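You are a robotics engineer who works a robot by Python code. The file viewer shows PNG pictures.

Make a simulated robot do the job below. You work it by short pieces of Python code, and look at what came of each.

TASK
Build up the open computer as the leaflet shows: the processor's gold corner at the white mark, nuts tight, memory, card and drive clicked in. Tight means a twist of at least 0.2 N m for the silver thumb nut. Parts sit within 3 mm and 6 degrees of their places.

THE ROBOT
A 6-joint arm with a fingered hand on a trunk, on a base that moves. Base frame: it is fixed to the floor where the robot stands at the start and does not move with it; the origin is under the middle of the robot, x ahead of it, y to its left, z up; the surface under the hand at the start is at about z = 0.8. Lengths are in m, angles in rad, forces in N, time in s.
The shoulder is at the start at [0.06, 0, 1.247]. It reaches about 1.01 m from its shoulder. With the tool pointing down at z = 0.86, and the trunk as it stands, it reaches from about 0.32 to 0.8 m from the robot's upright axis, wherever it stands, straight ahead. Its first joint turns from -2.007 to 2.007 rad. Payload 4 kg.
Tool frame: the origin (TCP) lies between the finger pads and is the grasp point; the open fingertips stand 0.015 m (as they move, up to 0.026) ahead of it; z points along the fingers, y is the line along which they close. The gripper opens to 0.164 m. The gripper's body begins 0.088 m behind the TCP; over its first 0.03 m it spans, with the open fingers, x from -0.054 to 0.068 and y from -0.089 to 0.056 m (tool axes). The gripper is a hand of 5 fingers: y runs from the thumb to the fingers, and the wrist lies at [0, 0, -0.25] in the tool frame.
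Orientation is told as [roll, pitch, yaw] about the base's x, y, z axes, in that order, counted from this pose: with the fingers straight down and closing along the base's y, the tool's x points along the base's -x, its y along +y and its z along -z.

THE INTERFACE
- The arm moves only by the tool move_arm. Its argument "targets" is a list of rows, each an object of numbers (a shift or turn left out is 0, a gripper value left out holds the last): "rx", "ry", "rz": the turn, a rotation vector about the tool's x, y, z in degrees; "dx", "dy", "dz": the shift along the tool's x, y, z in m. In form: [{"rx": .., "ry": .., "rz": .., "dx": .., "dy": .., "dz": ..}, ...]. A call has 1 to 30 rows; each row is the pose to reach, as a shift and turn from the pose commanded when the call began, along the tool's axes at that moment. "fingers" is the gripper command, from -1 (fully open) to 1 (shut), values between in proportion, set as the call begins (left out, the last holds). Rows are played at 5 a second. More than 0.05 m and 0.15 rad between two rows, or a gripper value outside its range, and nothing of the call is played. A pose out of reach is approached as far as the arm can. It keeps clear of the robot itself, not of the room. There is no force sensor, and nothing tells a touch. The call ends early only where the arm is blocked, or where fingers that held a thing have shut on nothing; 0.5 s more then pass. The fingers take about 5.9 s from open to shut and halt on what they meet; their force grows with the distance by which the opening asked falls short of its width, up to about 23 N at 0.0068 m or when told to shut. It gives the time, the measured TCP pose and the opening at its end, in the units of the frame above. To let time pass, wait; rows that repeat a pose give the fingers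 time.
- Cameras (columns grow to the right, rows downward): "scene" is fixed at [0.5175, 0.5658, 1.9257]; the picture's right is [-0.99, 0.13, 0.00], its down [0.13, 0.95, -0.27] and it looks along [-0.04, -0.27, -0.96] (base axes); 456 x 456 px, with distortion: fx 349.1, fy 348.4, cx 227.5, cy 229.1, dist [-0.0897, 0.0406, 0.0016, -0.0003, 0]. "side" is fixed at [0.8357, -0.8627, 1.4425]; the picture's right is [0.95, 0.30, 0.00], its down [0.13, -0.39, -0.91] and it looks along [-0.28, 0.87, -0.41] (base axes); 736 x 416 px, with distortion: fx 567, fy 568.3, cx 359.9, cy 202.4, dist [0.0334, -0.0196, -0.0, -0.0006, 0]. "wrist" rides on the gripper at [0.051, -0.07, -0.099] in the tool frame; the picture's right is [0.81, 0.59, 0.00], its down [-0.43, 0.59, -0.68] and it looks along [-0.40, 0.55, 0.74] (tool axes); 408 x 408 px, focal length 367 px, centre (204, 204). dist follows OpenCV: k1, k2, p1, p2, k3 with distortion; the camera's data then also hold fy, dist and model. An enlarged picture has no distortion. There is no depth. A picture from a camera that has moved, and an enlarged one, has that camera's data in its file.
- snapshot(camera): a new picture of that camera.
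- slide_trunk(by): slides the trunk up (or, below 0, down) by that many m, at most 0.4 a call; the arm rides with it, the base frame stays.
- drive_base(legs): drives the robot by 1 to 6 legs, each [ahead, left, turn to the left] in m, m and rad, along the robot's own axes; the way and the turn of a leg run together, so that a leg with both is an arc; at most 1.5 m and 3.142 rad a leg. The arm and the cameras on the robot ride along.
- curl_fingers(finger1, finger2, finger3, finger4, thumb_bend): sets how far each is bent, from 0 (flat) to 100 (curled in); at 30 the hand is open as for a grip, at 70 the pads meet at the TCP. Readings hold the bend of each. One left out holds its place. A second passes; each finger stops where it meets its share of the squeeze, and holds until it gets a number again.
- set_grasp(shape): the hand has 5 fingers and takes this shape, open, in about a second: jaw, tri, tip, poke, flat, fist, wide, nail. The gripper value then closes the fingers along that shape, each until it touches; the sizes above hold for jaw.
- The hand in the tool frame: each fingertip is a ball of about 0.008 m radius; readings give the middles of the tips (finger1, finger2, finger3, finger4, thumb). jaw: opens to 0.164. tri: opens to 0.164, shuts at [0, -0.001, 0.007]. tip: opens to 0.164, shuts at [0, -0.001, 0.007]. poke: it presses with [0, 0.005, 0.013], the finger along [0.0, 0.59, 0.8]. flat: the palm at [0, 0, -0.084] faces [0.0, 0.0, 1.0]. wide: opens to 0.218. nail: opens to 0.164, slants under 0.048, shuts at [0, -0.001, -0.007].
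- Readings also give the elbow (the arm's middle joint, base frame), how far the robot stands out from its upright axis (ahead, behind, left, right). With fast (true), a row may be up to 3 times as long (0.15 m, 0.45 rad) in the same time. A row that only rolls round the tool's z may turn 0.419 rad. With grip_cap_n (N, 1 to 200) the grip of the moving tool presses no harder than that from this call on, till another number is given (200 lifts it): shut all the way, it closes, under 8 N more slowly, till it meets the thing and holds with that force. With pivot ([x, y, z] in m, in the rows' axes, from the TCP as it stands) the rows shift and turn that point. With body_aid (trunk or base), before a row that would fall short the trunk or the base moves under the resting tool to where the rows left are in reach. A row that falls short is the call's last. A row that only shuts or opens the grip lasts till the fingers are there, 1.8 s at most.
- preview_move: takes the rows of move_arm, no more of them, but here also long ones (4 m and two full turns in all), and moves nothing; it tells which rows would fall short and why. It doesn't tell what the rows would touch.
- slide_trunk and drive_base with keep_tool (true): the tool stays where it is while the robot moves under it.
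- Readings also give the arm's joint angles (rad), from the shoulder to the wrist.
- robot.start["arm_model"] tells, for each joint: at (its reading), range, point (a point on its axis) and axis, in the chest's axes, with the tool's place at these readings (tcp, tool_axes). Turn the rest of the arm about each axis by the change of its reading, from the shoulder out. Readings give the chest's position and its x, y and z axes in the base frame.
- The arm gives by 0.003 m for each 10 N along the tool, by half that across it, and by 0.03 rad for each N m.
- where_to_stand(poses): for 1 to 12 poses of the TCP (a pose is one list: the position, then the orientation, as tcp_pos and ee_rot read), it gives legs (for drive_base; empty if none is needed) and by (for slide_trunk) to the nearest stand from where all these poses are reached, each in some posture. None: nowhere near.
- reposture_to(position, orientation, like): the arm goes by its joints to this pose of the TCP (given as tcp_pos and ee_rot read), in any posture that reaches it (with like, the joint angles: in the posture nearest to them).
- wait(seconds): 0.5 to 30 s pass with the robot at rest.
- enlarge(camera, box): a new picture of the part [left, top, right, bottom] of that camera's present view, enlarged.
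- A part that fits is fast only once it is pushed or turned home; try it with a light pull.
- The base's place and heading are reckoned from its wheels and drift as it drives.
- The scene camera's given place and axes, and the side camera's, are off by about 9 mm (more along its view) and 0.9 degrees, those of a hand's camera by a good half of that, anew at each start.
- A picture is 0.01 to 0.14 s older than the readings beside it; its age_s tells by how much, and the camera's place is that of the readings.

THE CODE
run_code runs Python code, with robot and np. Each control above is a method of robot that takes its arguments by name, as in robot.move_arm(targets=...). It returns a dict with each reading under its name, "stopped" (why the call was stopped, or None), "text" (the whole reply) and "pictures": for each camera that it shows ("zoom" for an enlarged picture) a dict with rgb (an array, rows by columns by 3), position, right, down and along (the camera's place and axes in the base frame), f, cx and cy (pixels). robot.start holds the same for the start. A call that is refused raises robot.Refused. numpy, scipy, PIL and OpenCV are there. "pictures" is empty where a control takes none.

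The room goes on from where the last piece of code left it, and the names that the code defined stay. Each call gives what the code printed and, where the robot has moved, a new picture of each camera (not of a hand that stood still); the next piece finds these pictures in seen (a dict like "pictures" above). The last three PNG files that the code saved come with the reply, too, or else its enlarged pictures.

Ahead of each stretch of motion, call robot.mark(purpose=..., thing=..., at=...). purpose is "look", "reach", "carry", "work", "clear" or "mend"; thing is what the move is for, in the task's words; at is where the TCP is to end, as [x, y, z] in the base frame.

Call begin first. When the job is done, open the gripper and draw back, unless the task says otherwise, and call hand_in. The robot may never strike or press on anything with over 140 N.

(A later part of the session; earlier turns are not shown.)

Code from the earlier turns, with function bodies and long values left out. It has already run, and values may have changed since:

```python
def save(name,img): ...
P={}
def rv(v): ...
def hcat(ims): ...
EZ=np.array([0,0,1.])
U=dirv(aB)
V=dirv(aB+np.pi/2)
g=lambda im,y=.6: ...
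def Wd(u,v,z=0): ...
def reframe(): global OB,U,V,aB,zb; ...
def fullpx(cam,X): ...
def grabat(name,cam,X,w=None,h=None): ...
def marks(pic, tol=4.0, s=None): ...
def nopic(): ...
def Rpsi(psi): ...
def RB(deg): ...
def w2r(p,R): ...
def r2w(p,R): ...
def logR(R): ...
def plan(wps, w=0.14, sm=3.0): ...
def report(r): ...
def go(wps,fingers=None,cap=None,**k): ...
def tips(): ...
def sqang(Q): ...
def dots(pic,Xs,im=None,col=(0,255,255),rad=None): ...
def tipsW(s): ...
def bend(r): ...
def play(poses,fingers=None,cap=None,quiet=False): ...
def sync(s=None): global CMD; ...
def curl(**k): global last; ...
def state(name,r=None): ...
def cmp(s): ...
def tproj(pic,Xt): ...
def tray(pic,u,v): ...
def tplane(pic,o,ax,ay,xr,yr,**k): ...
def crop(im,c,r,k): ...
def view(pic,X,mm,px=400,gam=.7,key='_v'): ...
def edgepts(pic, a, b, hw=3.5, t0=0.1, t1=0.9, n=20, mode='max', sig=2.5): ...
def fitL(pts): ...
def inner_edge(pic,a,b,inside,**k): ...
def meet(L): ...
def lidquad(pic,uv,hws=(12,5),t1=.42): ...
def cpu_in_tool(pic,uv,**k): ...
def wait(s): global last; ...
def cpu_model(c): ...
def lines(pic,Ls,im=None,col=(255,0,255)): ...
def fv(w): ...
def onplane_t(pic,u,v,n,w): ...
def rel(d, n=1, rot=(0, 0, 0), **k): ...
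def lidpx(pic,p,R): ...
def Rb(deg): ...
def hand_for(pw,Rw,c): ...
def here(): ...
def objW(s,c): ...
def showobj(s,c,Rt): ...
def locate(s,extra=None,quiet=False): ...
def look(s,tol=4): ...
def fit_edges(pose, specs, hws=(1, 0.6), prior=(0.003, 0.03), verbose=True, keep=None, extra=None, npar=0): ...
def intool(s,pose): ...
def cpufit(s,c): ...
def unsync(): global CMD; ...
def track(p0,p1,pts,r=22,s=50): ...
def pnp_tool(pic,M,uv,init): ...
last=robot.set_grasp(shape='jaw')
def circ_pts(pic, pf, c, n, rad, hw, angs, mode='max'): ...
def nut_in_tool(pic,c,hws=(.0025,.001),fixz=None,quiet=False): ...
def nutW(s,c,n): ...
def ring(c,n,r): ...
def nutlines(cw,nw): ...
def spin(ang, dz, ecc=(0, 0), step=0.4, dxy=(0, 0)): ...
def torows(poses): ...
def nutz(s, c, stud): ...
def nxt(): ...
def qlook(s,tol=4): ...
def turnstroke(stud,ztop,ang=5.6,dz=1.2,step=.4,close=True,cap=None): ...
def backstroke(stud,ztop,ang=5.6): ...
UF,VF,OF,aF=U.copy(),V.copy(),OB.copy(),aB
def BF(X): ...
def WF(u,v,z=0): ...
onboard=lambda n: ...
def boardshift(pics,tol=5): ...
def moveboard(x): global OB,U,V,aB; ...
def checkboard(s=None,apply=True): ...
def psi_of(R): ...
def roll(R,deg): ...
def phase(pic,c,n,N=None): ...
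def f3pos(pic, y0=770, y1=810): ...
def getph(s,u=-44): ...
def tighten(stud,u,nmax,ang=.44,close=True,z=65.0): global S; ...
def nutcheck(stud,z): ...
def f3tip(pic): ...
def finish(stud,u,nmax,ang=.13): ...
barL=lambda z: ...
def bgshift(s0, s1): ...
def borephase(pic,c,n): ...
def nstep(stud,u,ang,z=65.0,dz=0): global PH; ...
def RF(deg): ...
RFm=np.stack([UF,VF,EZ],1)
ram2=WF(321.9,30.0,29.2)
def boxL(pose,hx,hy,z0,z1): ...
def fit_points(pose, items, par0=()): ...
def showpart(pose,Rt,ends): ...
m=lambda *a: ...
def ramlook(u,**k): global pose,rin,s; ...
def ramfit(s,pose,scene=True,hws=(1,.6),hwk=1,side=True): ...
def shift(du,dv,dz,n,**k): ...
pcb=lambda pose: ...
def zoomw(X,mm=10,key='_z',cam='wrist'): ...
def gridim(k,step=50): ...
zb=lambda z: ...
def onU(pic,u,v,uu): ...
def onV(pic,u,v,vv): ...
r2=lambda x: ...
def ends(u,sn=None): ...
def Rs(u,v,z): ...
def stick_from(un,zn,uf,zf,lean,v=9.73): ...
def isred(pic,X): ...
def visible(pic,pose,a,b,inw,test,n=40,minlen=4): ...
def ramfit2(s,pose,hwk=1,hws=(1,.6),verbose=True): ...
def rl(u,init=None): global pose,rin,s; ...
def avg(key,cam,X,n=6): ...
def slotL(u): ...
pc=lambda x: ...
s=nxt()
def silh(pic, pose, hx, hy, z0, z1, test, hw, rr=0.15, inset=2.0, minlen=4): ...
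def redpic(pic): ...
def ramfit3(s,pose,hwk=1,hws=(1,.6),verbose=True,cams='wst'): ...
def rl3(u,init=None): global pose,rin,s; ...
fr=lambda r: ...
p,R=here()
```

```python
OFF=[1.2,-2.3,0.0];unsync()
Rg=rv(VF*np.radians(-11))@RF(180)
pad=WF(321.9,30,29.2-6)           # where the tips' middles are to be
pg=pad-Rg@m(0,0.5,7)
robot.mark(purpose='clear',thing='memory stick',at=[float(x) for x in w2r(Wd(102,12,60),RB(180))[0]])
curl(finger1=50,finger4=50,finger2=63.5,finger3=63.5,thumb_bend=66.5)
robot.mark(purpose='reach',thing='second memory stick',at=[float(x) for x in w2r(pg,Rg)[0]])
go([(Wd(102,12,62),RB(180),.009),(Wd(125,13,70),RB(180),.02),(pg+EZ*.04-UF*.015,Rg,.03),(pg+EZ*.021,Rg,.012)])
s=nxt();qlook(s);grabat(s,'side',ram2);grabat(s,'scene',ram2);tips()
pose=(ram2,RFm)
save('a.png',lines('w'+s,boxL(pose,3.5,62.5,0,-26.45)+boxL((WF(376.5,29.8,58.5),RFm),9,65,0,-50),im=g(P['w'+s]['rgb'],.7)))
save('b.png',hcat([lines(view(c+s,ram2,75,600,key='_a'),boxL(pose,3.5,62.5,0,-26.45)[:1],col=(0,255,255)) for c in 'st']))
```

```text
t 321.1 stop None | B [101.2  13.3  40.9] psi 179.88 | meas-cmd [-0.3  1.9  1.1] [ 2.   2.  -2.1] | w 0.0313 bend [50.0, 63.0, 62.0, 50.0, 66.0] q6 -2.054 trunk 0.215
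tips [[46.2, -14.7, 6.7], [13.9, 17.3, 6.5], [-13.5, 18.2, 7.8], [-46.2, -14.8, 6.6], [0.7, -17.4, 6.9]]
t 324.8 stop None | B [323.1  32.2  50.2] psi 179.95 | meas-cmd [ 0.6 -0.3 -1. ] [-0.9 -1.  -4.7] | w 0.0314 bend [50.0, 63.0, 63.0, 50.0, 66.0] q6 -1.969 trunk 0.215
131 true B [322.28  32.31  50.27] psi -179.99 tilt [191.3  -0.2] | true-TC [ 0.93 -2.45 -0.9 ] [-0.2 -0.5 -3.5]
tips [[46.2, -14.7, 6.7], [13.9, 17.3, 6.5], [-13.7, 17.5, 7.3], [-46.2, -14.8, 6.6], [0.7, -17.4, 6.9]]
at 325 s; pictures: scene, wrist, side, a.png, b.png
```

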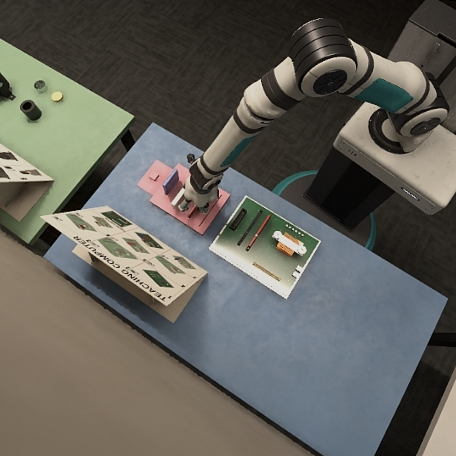

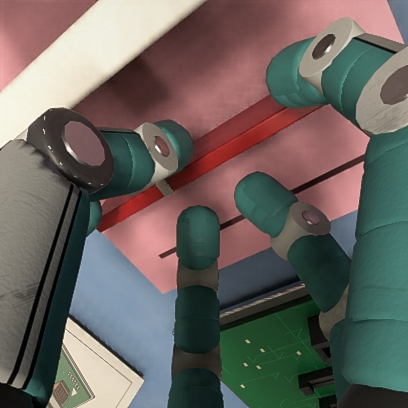

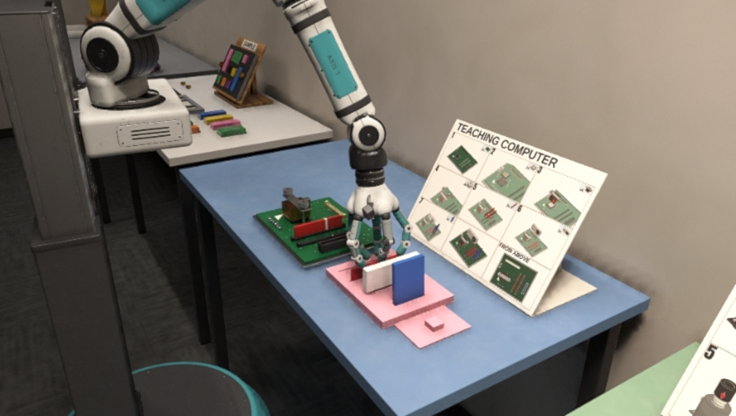

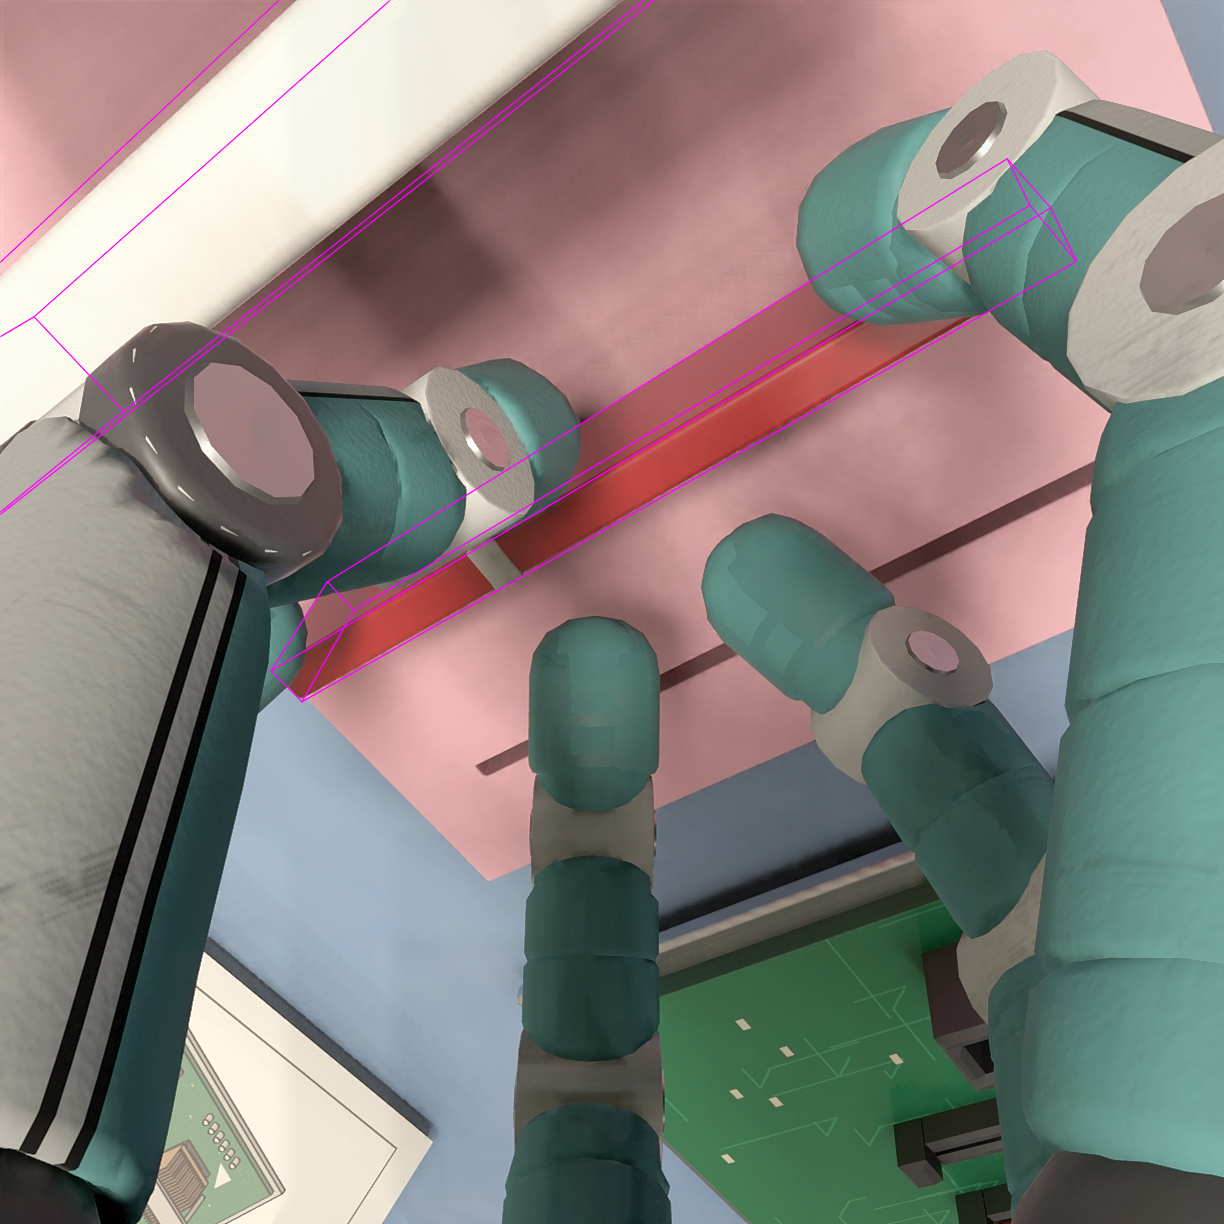

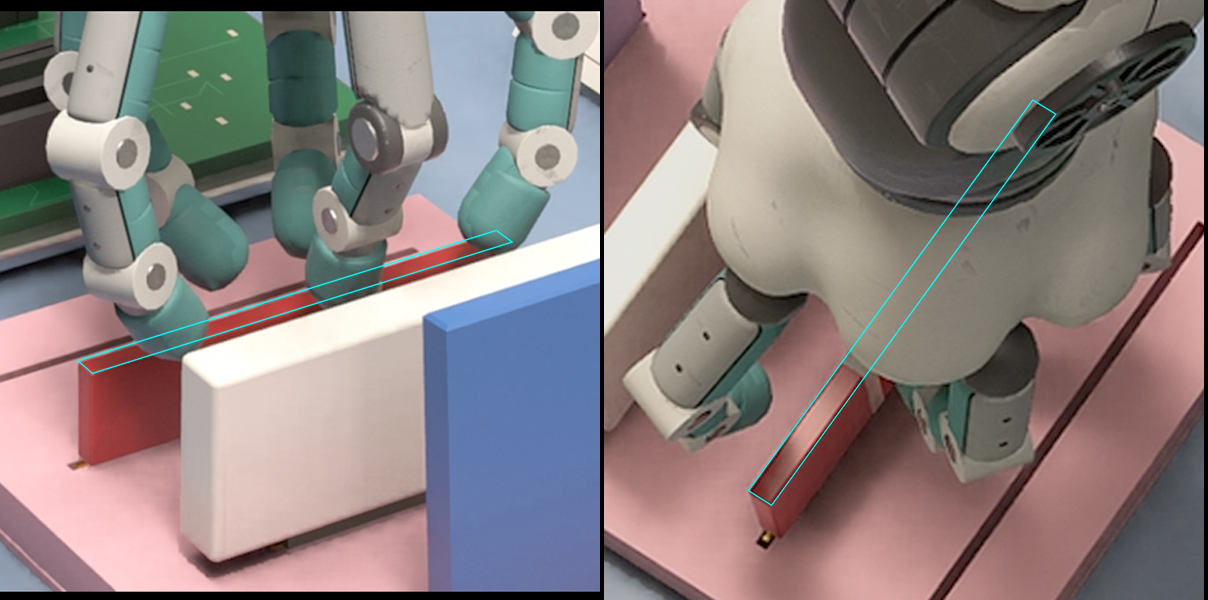

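```python
go([(pg+EZ*.008,Rg,.005),(pg-UF*.0028,Rg,.003)],sm=2)
curl(finger1=58.5,finger4=58.5,finger2=70.5,finger3=70.5,thumb_bend=69.6)
s=nxt();qlook(s);grabat(s,'side',ram2);grabat(s,'scene',ram2)
pose=ramfit3(s,(ram2-UF*.002,rv(VF*np.radians(-4))@RFm),hwk=2,hws=(1,.6,.4));print(BF(pose[0]));rin=intool(s,pose)
def showin(): print('in hand',np.round(rin[0]*1000,2),np.round(np.degrees(logR(rin[1]@np.array([[0,-1,0],[-1,0,0],[0,0,-1]]))),2))
showin()
save('b.png',hcat([lines(view(c+s,ram2,75,600,key='_a'),boxL(pose,3.5,62.5,0,-26.45)[:1],col=(0,255,255)) for c in 'stw']))
```

```text
t 326.5 stop None | B [320.6  31.9  31. ] psi -179.55 | meas-cmd [ 0.9 -0.6  0.8] [ 0.  -0.   4.3] | w 0.0314 bend [50.0, 63.0, 63.0, 50.0, 66.0] q6 -1.943 trunk 0.215
t 327.8 stop None | B [319.9  32.8  31.7] psi -179.55 | meas-cmd [0.2 0.4 1.5] [ 0.  -0.   4.3] | w 0.0158 bend [58.0, 67.0, 67.0, 58.0, 69.0] q6 -1.943 trunk 0.215
tips [[30.9, -12.0, 5.5], [6.6, 8.9, 8.4], [-7.0, 8.8, 9.6], [-31.5, -11.6, 6.6], [-0.2, -10.9, 6.8]]
132 true B [319.2   32.48  31.61] psi -179.51 tilt [190.3   0.7] | true-TC [ 0.39 -2.42  0.55] [-1.1  0.1  1.2]
edge res mm [('w132', -0.01), ('w132', 0.05), ('w132', -0.04), ('w132', -0.24), ('s132', 0.29), ('s132', -0.06), ('s132', 0.16), ('s132', 0.12), ('s132', -0.14), ('t132', -0.78), ('t132', -0.05), ('t132', -0.36), ('t132', -0.2), ('w132', -0.06), ('w132', -0.18)]
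top B [321.14  32.36  29.46] rot U,V,Z deg [ 0.04 -5.65  0.3 ] ends [[324.69, -32.6, -2.91], [324.0, 97.39, -2.86]]
[319.6437  29.9081  29.4577]
in hand [ 0.13 -1.49  2.48] [-5.32 -0.05  0.18]
at 328 s; pictures: scene, wrist, side, b.png
```

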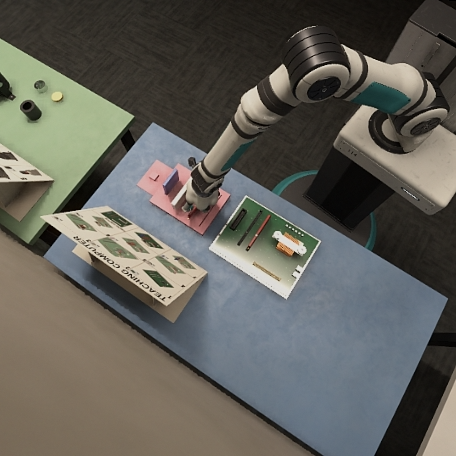

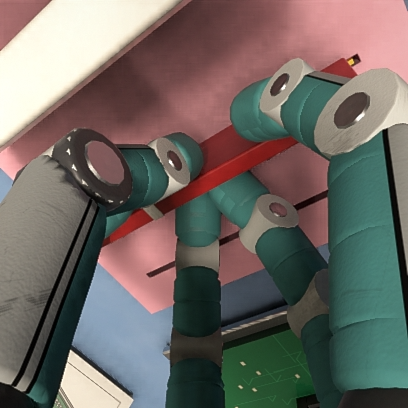

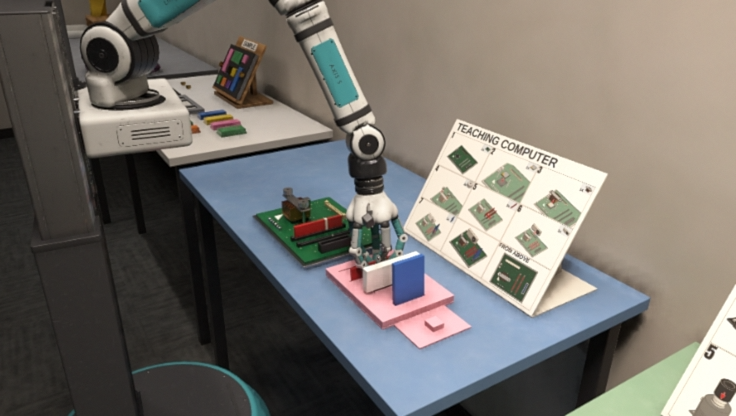

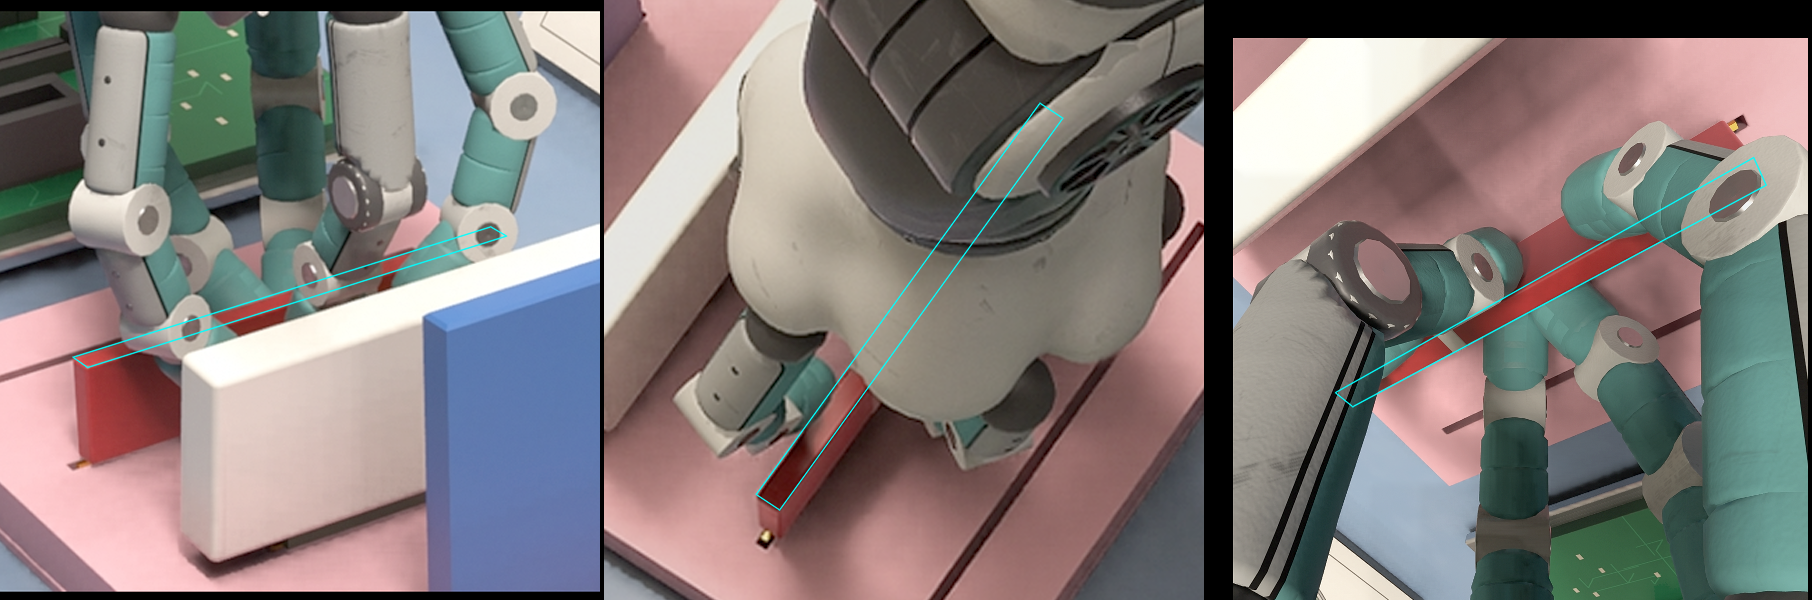

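```python
p,R=here();U2=134.8
pa,Ra=hand_for(Wd(U2+.3,9.75,49),Rb(0),rin)
robot.mark(purpose='carry',thing='second memory stick',at=[float(x) for x in w2r(pa-EZ*.011,Ra)[0]])
go([(p+pose[1][:,2]*.009,R,.004),(p+EZ*.042-U*.03,R,.02),(pa+EZ*.022+U*.012,Ra,.03),(pa,Ra,.008)])
def rl4(u,init=None):
    global s,pose,rin
    s=nxt();qlook(s);grabat(s,'side',Wd(u,10,25));grabat(s,'scene',Wd(u,10,25));ends(u);tips();old=rin
    pose=ramfit3(s,init or objW(s,rin),hwk=2.5,hws=(1,.7,.4),verbose=False);pose=ramfit2(s,pose,verbose=False);pose=ramfit2(s,pose);rin=intool(s,pose);showin()
    save('b.png',hcat([lines(view(c+s,Wd(u,10,22),75,600,key='_a'),boxL(pose,3.5,62.5,0,-26.45)[:2],col=(0,255,255)) for c in 'stw']))
rl4(U2)
```

```text
t 331.1 stop None | B [134.3  11.   50.8] psi 180.00 | meas-cmd [ 0.9  1.2 -0.5] [ 0.1  1.8 -3.3] | w 0.0161 bend [58.0, 68.0, 67.0, 58.0, 69.0] q6 -1.714 trunk 0.215
133 true B [134.12  10.49  51.7 ] psi -179.97 tilt [91.7 -2.5] | true-TC [ 1.15 -2.    0.95] [-2.6  1.  -1.6]
tips [[30.4, -10.6, 7.8], [6.1, 10.1, 8.0], [-6.9, 10.1, 8.1], [-32.1, -9.3, 6.2], [0.1, -10.7, 5.6]]
edge res mm [('w133', -0.03), ('w133', 0.04), ('w133', -0.06), ('w133', 0.03), ('s133', 0.05), ('s133', 0.18), ('s133', 0.09), ('s133', 0.15), ('s133', 0.35), ('s133', 0.15), ('w133', -0.03), ('w133', -0.14)]
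top B [134.84  10.74  49.75] rot U,V,Z deg [ 2.23 -4.07  0.64] ends [[137.96, -52.93, 14.86], [136.32, 76.96, 19.86]]
in hand [-0.25 -0.54  2.01] [-1.19 -2.4  -0.51]
at 331 s; pictures: scene, wrist, side, c.png, b.png
```

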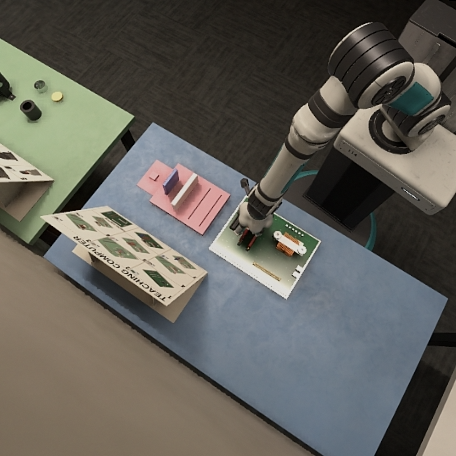

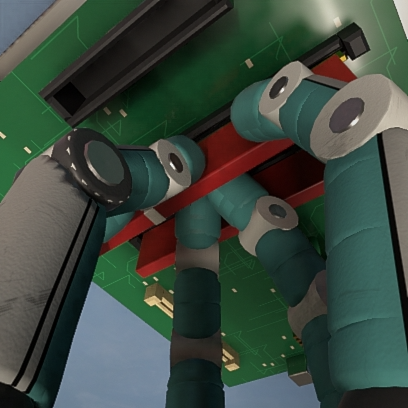

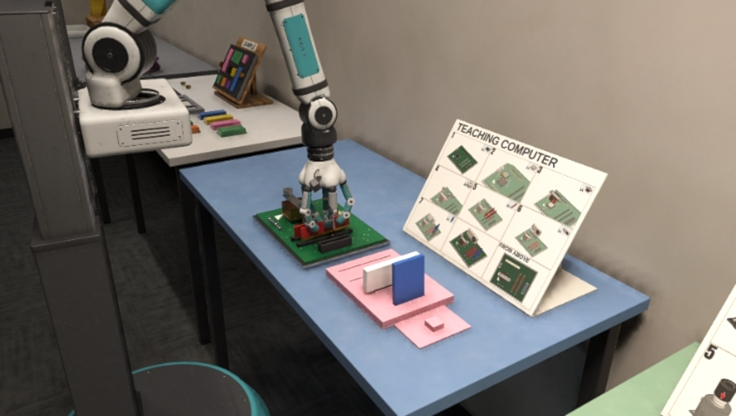

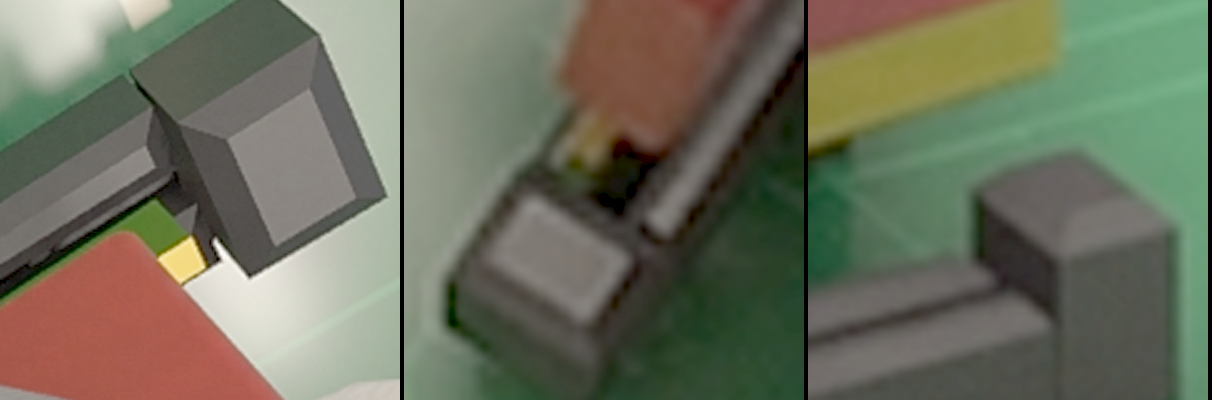

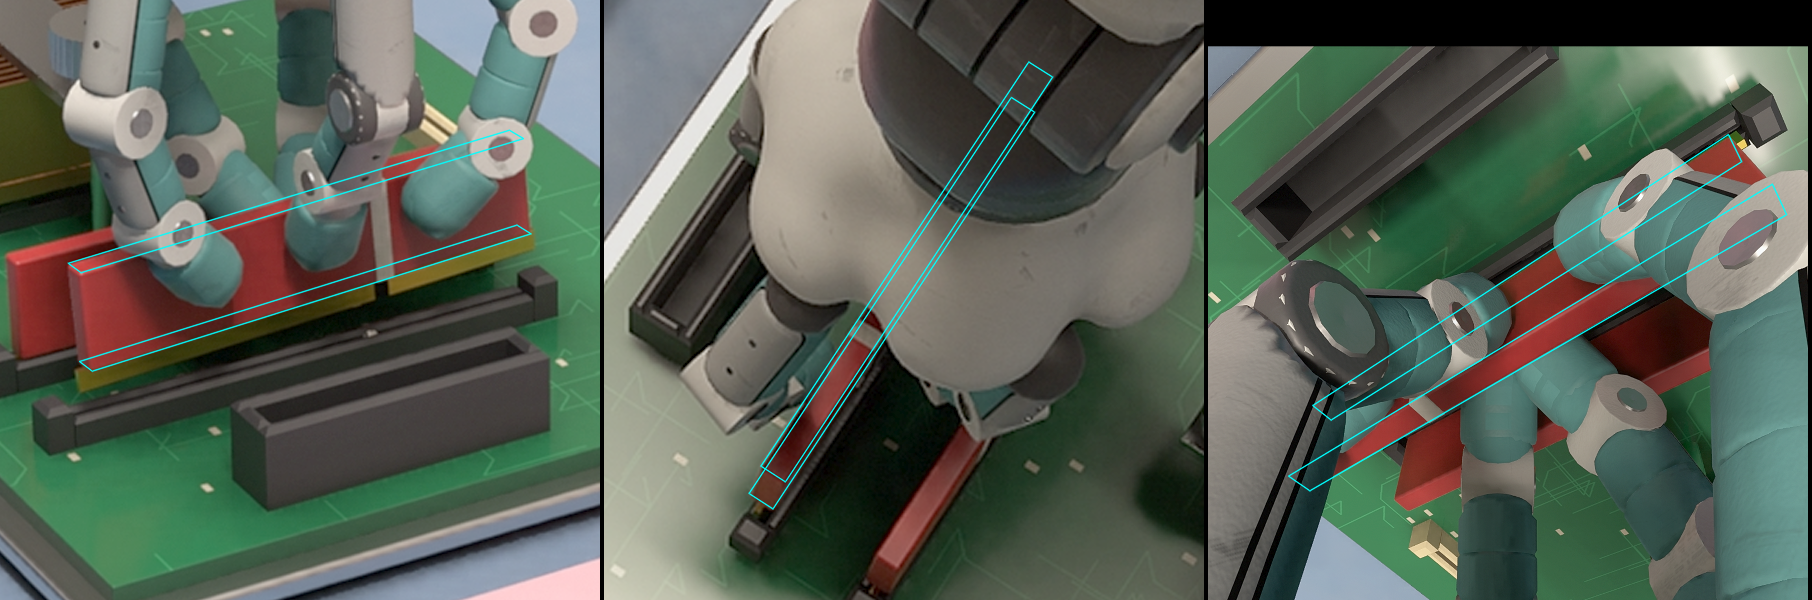

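```python
pa,Ra=hand_for(Wd(U2+.35,9.75,46),Rb(0),rin)
go([(pa,Ra,.002)],sm=2,w=.03)
rl4(U2)
```

```text
t 332.3 stop None | B [134.4  11.9  48.9] psi 179.60 | meas-cmd [-0.2  2.3  0.9] [ 2.9 -6.   1.5] | w 0.0161 bend [58.0, 68.0, 67.0, 58.0, 69.0] q6 -1.953 trunk 0.215
134 true B [134.73  10.64  49.08] psi 179.65 tilt [ 26.6 -37.9] | true-TC [ 1.3  -0.96  2.03] [ 1.5 -4.9  0.8]
tips [[30.4, -10.6, 7.8], [6.1, 10.1, 8.0], [-6.9, 10.1, 8.1], [-32.1, -9.3, 6.2], [0.1, -10.7, 5.6]]
edge res mm [('w134', 0.13), ('w134', 0.08), ('w134', -0.04), ('w134', -0.13), ('s134', -0.09), ('s134', 0.14), ('s134', -0.32), ('s134', -0.21), ('s134', 0.5), ('s134', 0.53), ('w134', 0.06), ('w134', -0.05)]
top B [135.25  10.75  47.23] rot U,V,Z deg [ 0.53 -3.64 -0.07] ends [[137.26, -53.95, 14.2], [137.37, 76.04, 15.39]]
in hand [-0.19 -0.47  1.86] [ 2.1  -2.7  -0.24]
at 332 s; pictures: scene, wrist, side, c.png, b.png
```

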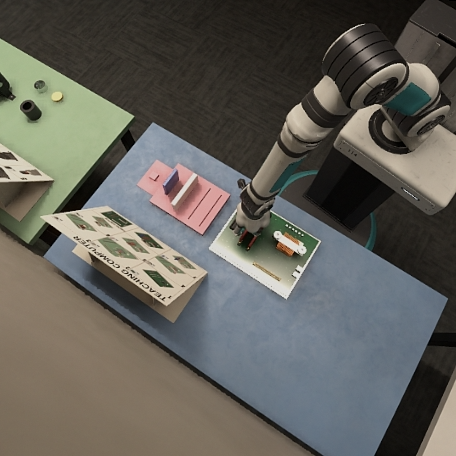

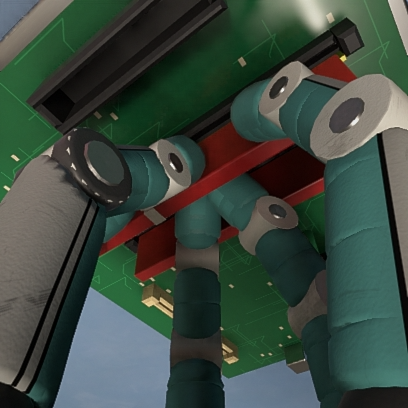

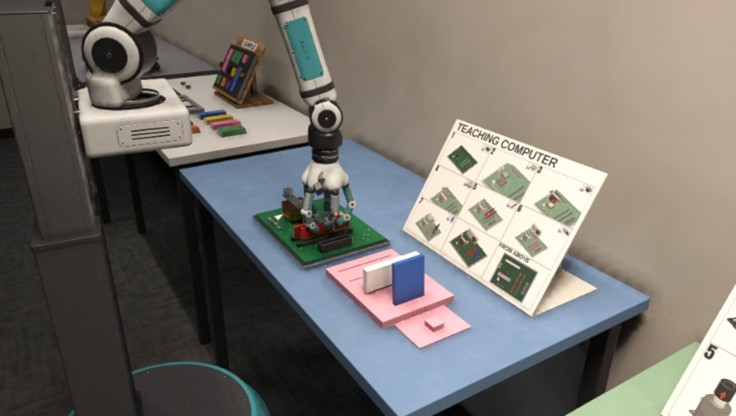

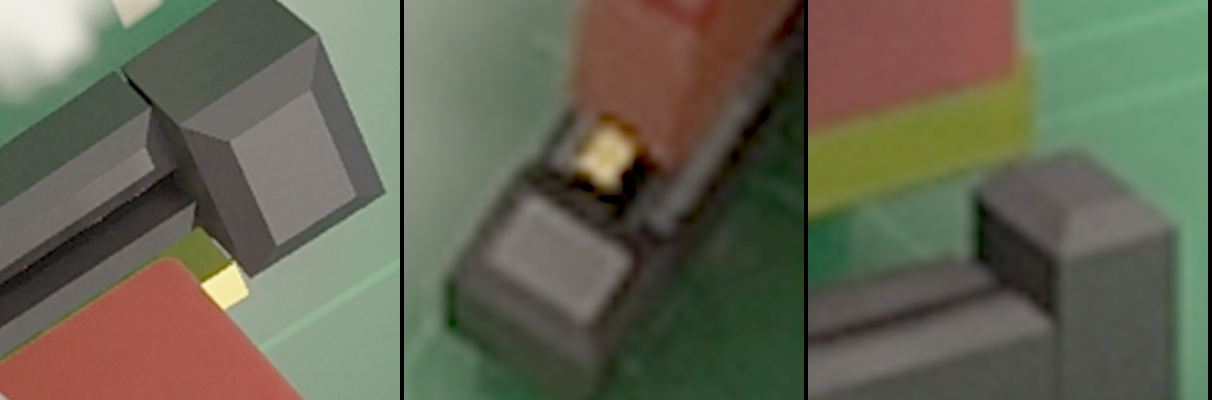

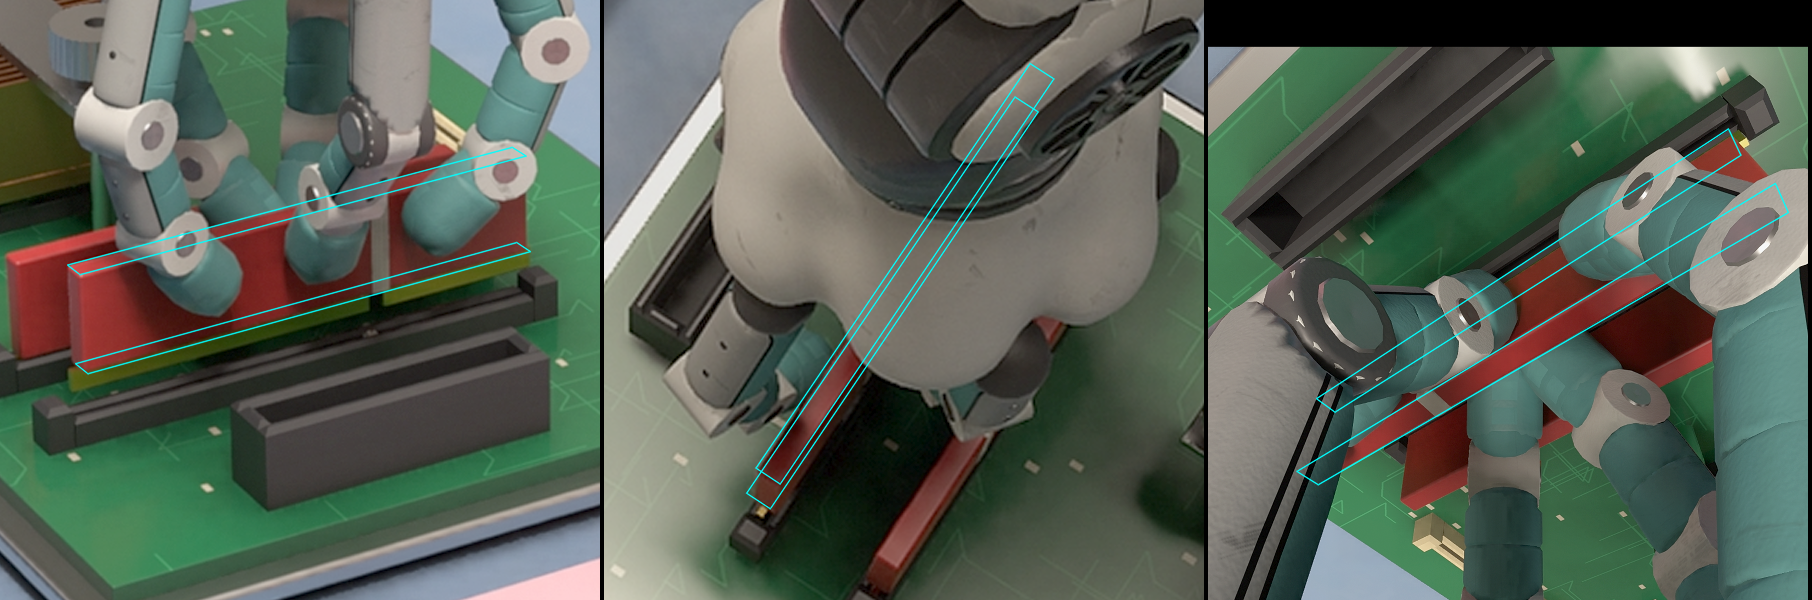

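```python
r133=intool('133',ramfit2('133',(Wd(134.84,10.74,49.75),Rs(2.23,-4.07,.64)),verbose=False))
pose=objW(s,r133);showpart(pose,Rb(0),[(0,-65,-32.5),(0,65,-32.5)])
pose=ramfit2(s,pose);rin=intool(s,pose);showin()
def tabs(u):
    L=boxL(pose,.8,65,-27.2,-32.8)
    ks=[view('w'+s,Wd(u,-55,11),10,450,gam=.5,key='_c'),view('t'+s,Wd(u,75,12),10,450,gam=.5,key='_a'),view('s'+s,Wd(u,75,12),10,450,gam=.5,key='_b'),view('s'+s,Wd(u,-55,12),10,450,gam=.5,key='_d')]
    Bk=sum([boxL((Wd(u,v_,0),Rb(0)),3,2,11.5,11.5)[:1] for v_ in(-58.9,78.9)],[])
    save('c.png',hcat([lines(k,L,im=lines(k,Bk),col=(0,255,255)) for k in ks]))
tabs(U2)
save('a.png',hcat([g(P[k]['rgb'],.6)[80:330,950:1200] for k in('w133','w134')]))
```

```text
top B [135.33  10.81  47.08] rot U,V,Z deg [ 0.23 -0.34  0.14] ends [[135.68, -54.06, 14.32], [135.36, 75.94, 14.85]]
edge res mm [('w134', -0.03), ('w134', 0.04), ('w134', -0.06), ('w134', 0.04), ('s134', 0.07), ('s134', 0.19), ('s134', 0.12), ('s134', 0.19), ('s134', 0.29), ('s134', 0.06), ('w134', -0.03), ('w134', -0.13)]
top B [135.38  10.79  47.11] rot U,V,Z deg [0.3  0.26 0.12] ends [[135.37, -54.04, 14.27], [135.11, 75.95, 14.95]]
in hand [-0.23 -0.6   1.98] [-1.79 -2.46 -0.5 ]
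at 332 s; pictures: c.png, a.png
```

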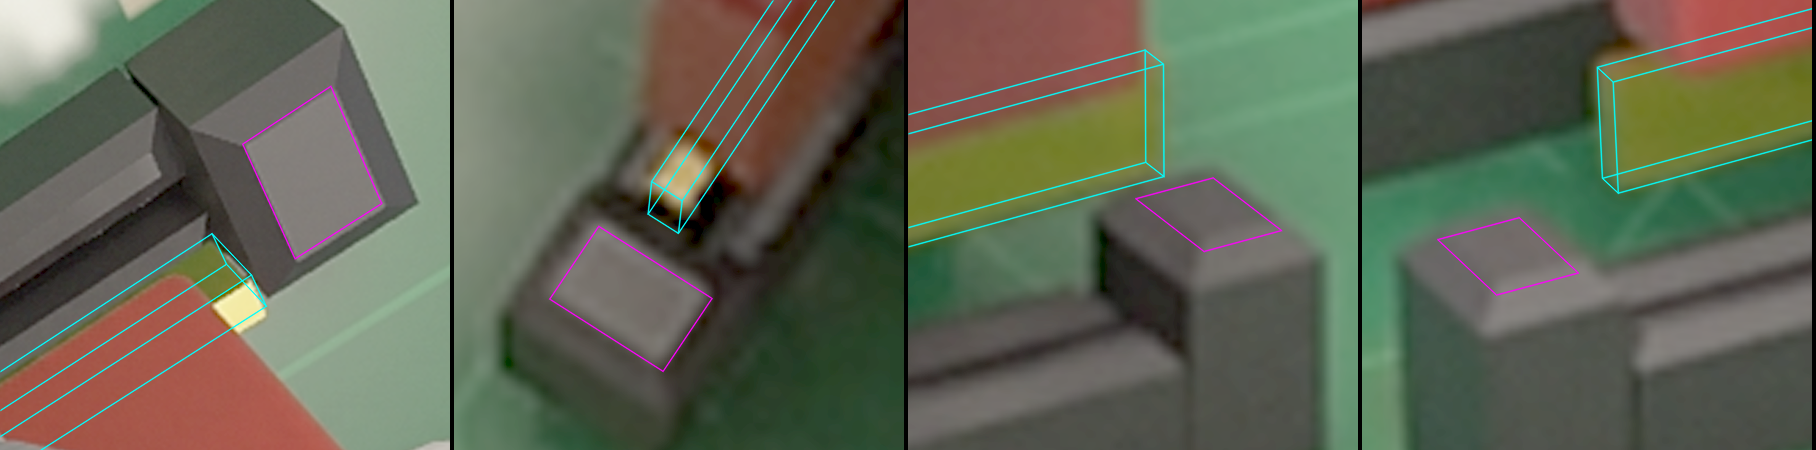

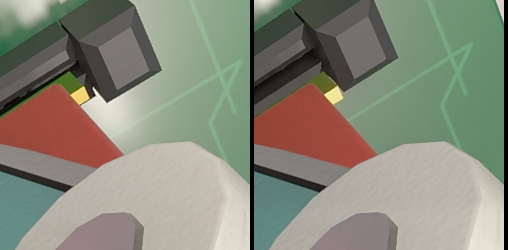

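```python
def rl5(u,init=None):
    global s,pose,rin
    s=nxt();qlook(s);grabat(s,'side',Wd(u,10,25));grabat(s,'scene',Wd(u,10,25));tips()
    pose=ramfit2(s,init or objW(s,rin),hwk=1.3,verbose=False);pose=ramfit2(s,pose);rin=intool(s,pose);showin();tabs(u)
    save('b.png',lines(view('s'+s,Wd(u,10,22),80,900),boxL(pose,3.5,62.5,0,-26)[:1],col=(0,255,255))[200:680])
pa,Ra=hand_for(Wd(U2+.4,10.1,43.5),Rb(0),rin)
go([(pa+EZ*.002,Ra,.001),(pa,Ra,.001)],sm=1.5,w=.03)
rl5(U2)
```

```text
t 333.8 stop None | B [133.2  10.7  44.7] psi 179.76 | meas-cmd [-1.4  0.7 -0.8] [6.9 4.5 4.1] | w 0.0177 bend [57.0, 69.0, 68.0, 58.0, 69.0] q6 -1.953 trunk 0.215
135 true B [133.64  10.22  44.21] psi 179.74 tilt [ 26.5 -37. ] | true-TC [ 0.41 -0.71  0.77] [ 7.5 -0.1  4.4]
tips [[33.1, -13.4, 5.5], [7.1, 6.8, 7.8], [-5.7, 6.5, 8.6], [-29.1, -12.0, 7.3], [0.3, -12.2, 7.8]]
edge res mm [('w135', -0.01), ('w135', 0.02), ('s135', 0.17), ('s135', 0.04), ('s135', 0.17), ('s135', 0.01), ('w135', 0.03), ('w135', -0.08)]
top B [135.86   9.89  42.68] rot U,V,Z deg [-0.23  1.92 -0.08] ends [[134.69, -55.24, 10.47], [134.86, 74.76, 9.94]]
in hand [ 0.26 -2.19  1.6 ] [-3.45 -1.88 -0.25]
at 334 s; pictures: scene, wrist, side, c.png, b.png
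```

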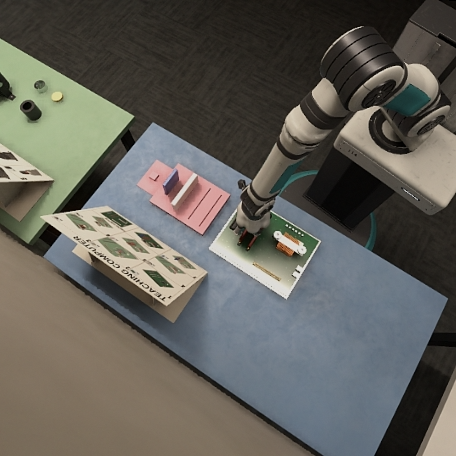

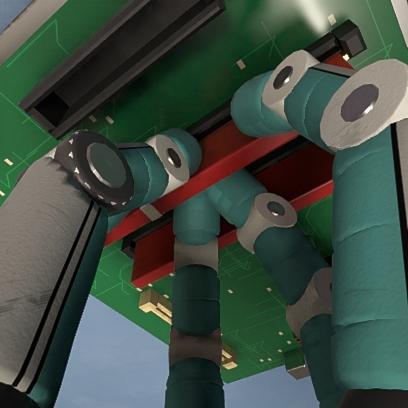

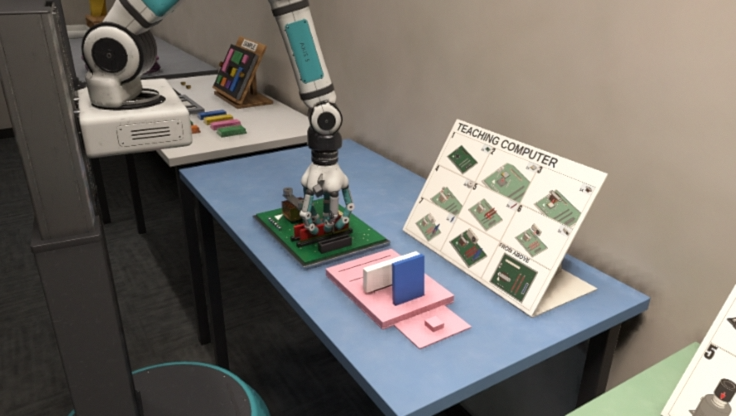

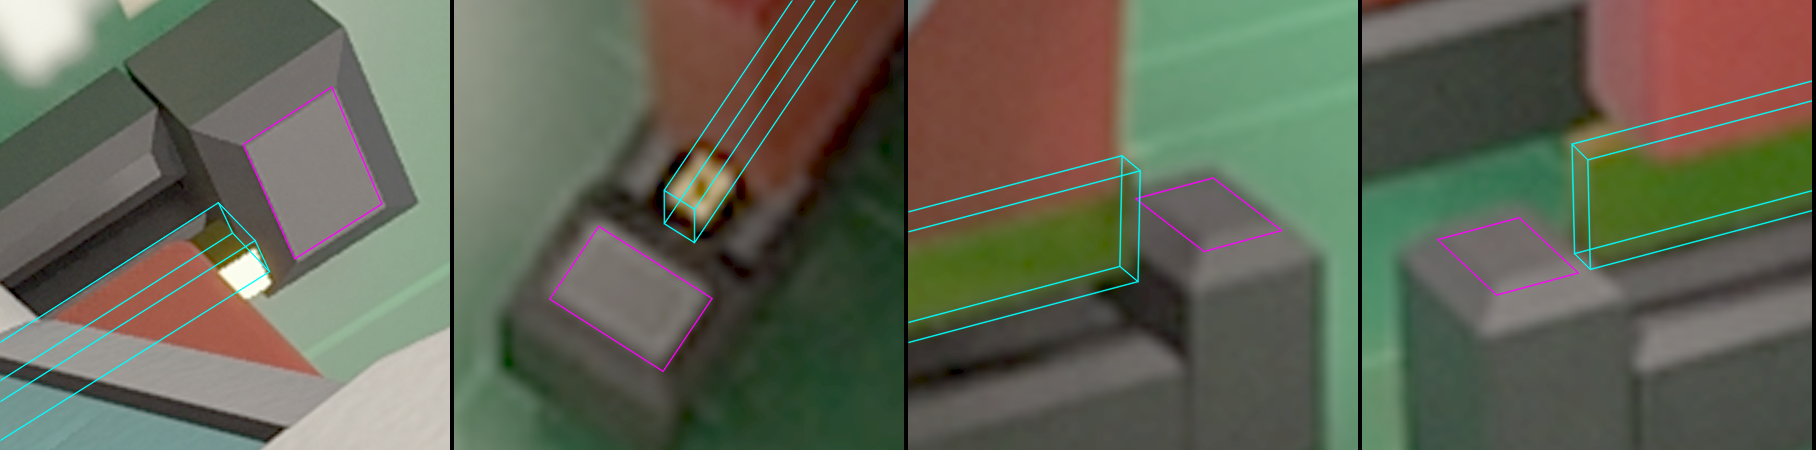

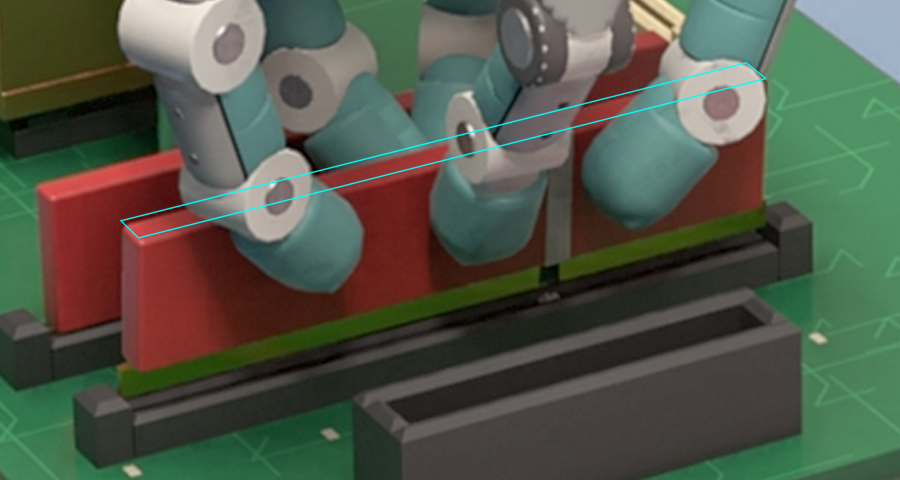

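```python
p,R=here();R2=rv(EZ*np.radians(.2))@R;d=U*.0007
robot.mark(purpose='work',thing='second memory stick',at=[float(x) for x in w2r(p+d-EZ*.007,R)[0]])
go([(p+d-EZ*.001,R2,.0007),(p+d-EZ*.0075,R2,.001)],sm=1.5,w=.03)
rl5(U2,init=stick_from(135.2,5.5,135.2,5.5,2))
```

```text
t 336.3 stop None | B [133.2  11.   38.3] psi 179.59 | meas-cmd [-1.2  0.8  1.6] [ 1.9 -0.3 -6. ] | w 0.0187 bend [56.0, 69.0, 69.0, 59.0, 67.0] q6 -1.944 trunk 0.215
136 true B [134.19  10.06  38.23] psi 179.64 tilt [ 27.9 -36.3] | true-TC [ 0.26 -0.82  2.29] [ 8.3 -1.6 -0.6]
tips [[34.8, -13.9, 7.2], [6.6, 5.9, 6.8], [-6.3, 6.8, 7.4], [-27.1, -13.8, 8.4], [0.5, -13.9, 6.7]]
edge res mm [('w136', -0.03), ('w136', 0.03), ('w136', -0.03), ('w136', 0.03), ('s136', 0.19), ('s136', 0.13), ('s136', 0.12), ('s136', 0.27), ('s136', 0.03), ('w136', -0.01), ('w136', -0.11)]
top B [138.47   9.58  40.2 ] rot U,V,Z deg [ 0.21  4.38 -0.42] ends [[135.5, -55.29, 7.58], [136.47, 74.71, 8.01]]
in hand [ 0.52 -4.34 -1.83] [-6.   -2.26 -0.04]
at 336 s; pictures: scene, wrist, side, c.png, b.png
```

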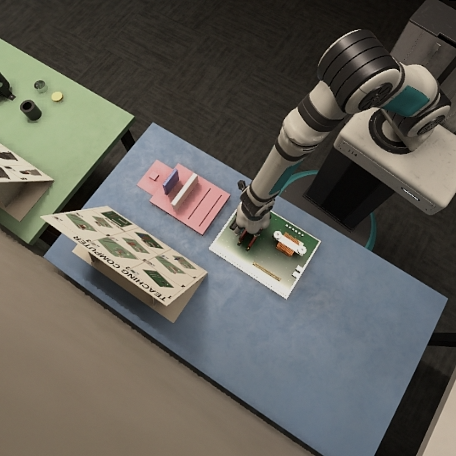

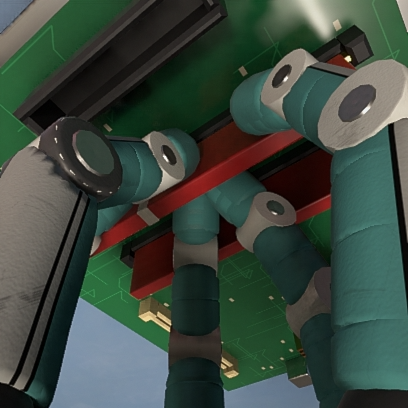

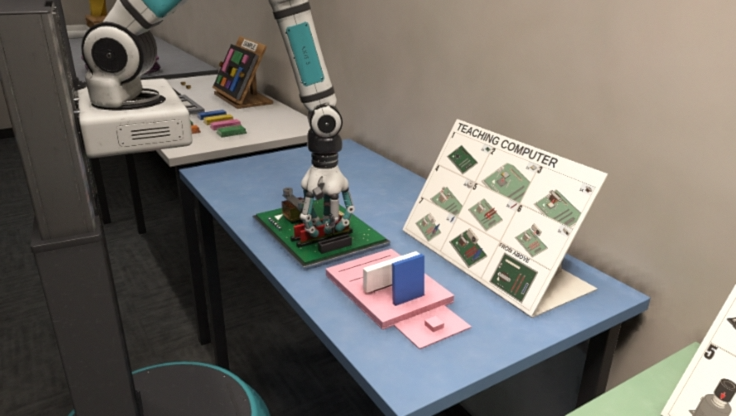

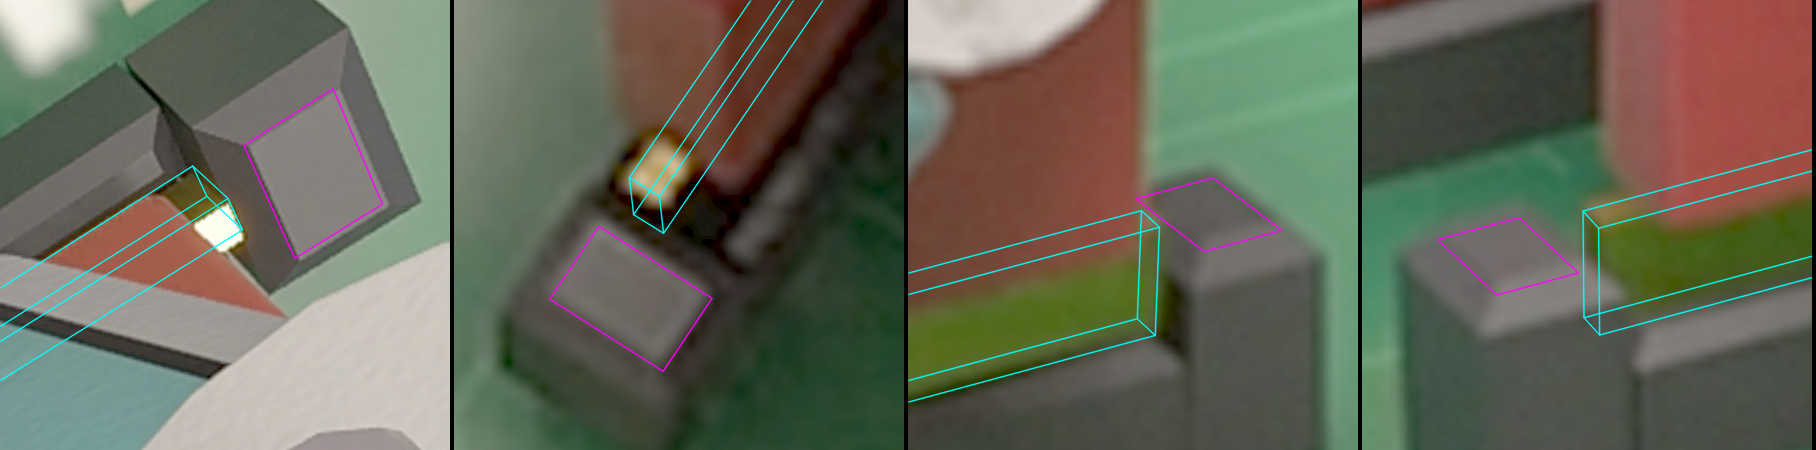

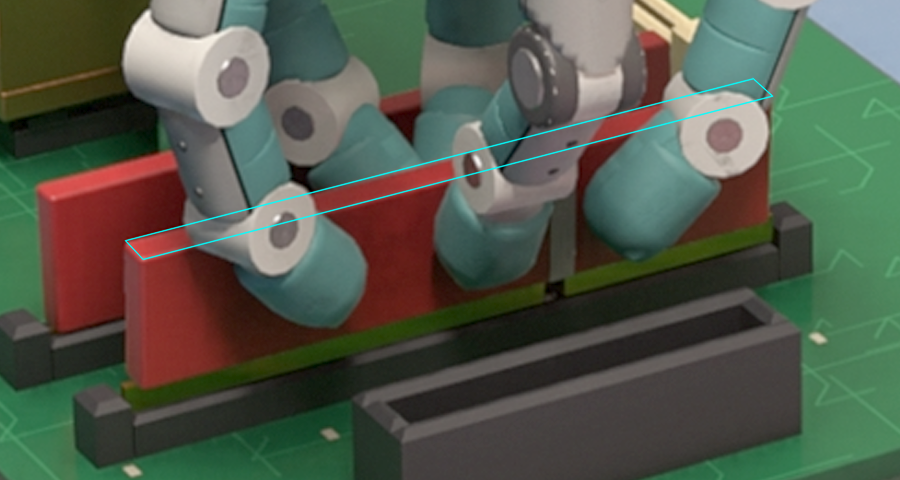

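```python
p,R=here()
p1,R1=hand_for(*stick_from(135.15,11.3,135.15,11.3,2.5),rin);p2,R2=hand_for(*stick_from(135.15,5,135.15,5,2.5),rin)
robot.mark(purpose='mend',thing='second memory stick',at=[float(x) for x in w2r(p2,R2)[0]])
go([(p+EZ*.0022,R,.0012),(p1,R1,.0008),(p2,R2,.001)],sm=1.2,w=.015)
rl5(U2,init=stick_from(135.2,6,135.2,6,2))
```

```text
t 338.9 stop None | B [132.5   8.3  36.6] psi 179.75 | meas-cmd [ 0.1 -1.9  1.2] [-5.6  2.  -6.2] | w 0.0138 bend [60.0, 69.0, 68.0, 57.0, 69.0] q6 -1.813 trunk 0.215
137 true B [132.05   8.22  36.49] psi 179.86 tilt [ 57.2 -47. ] | true-TC [-0.01 -2.74  3.42] [ 0.9  2.  -4.9]
tips [[28.8, -8.4, 5.4], [5.9, 9.0, 6.8], [-6.2, 9.3, 8.6], [-32.6, -10.2, 7.3], [-0.1, -11.4, 6.6]]
edge res mm [('w137', 0.2), ('w137', -0.04), ('w137', 0.0), ('s137', 0.2), ('s137', -0.3), ('s137', 0.26), ('s137', 0.0), ('w137', -0.06), ('w137', -0.01)]
top B [137.72  10.51  38.32] rot U,V,Z deg [-1.99  9.32  0.09] ends [[132.75, -55.58, 8.51], [132.18, 74.34, 4.02]]
in hand [-2.23 -5.77 -1.61] [-12.59  -0.67  -0.58]
at 339 s; pictures: scene, wrist, side, c.png, b.png
```

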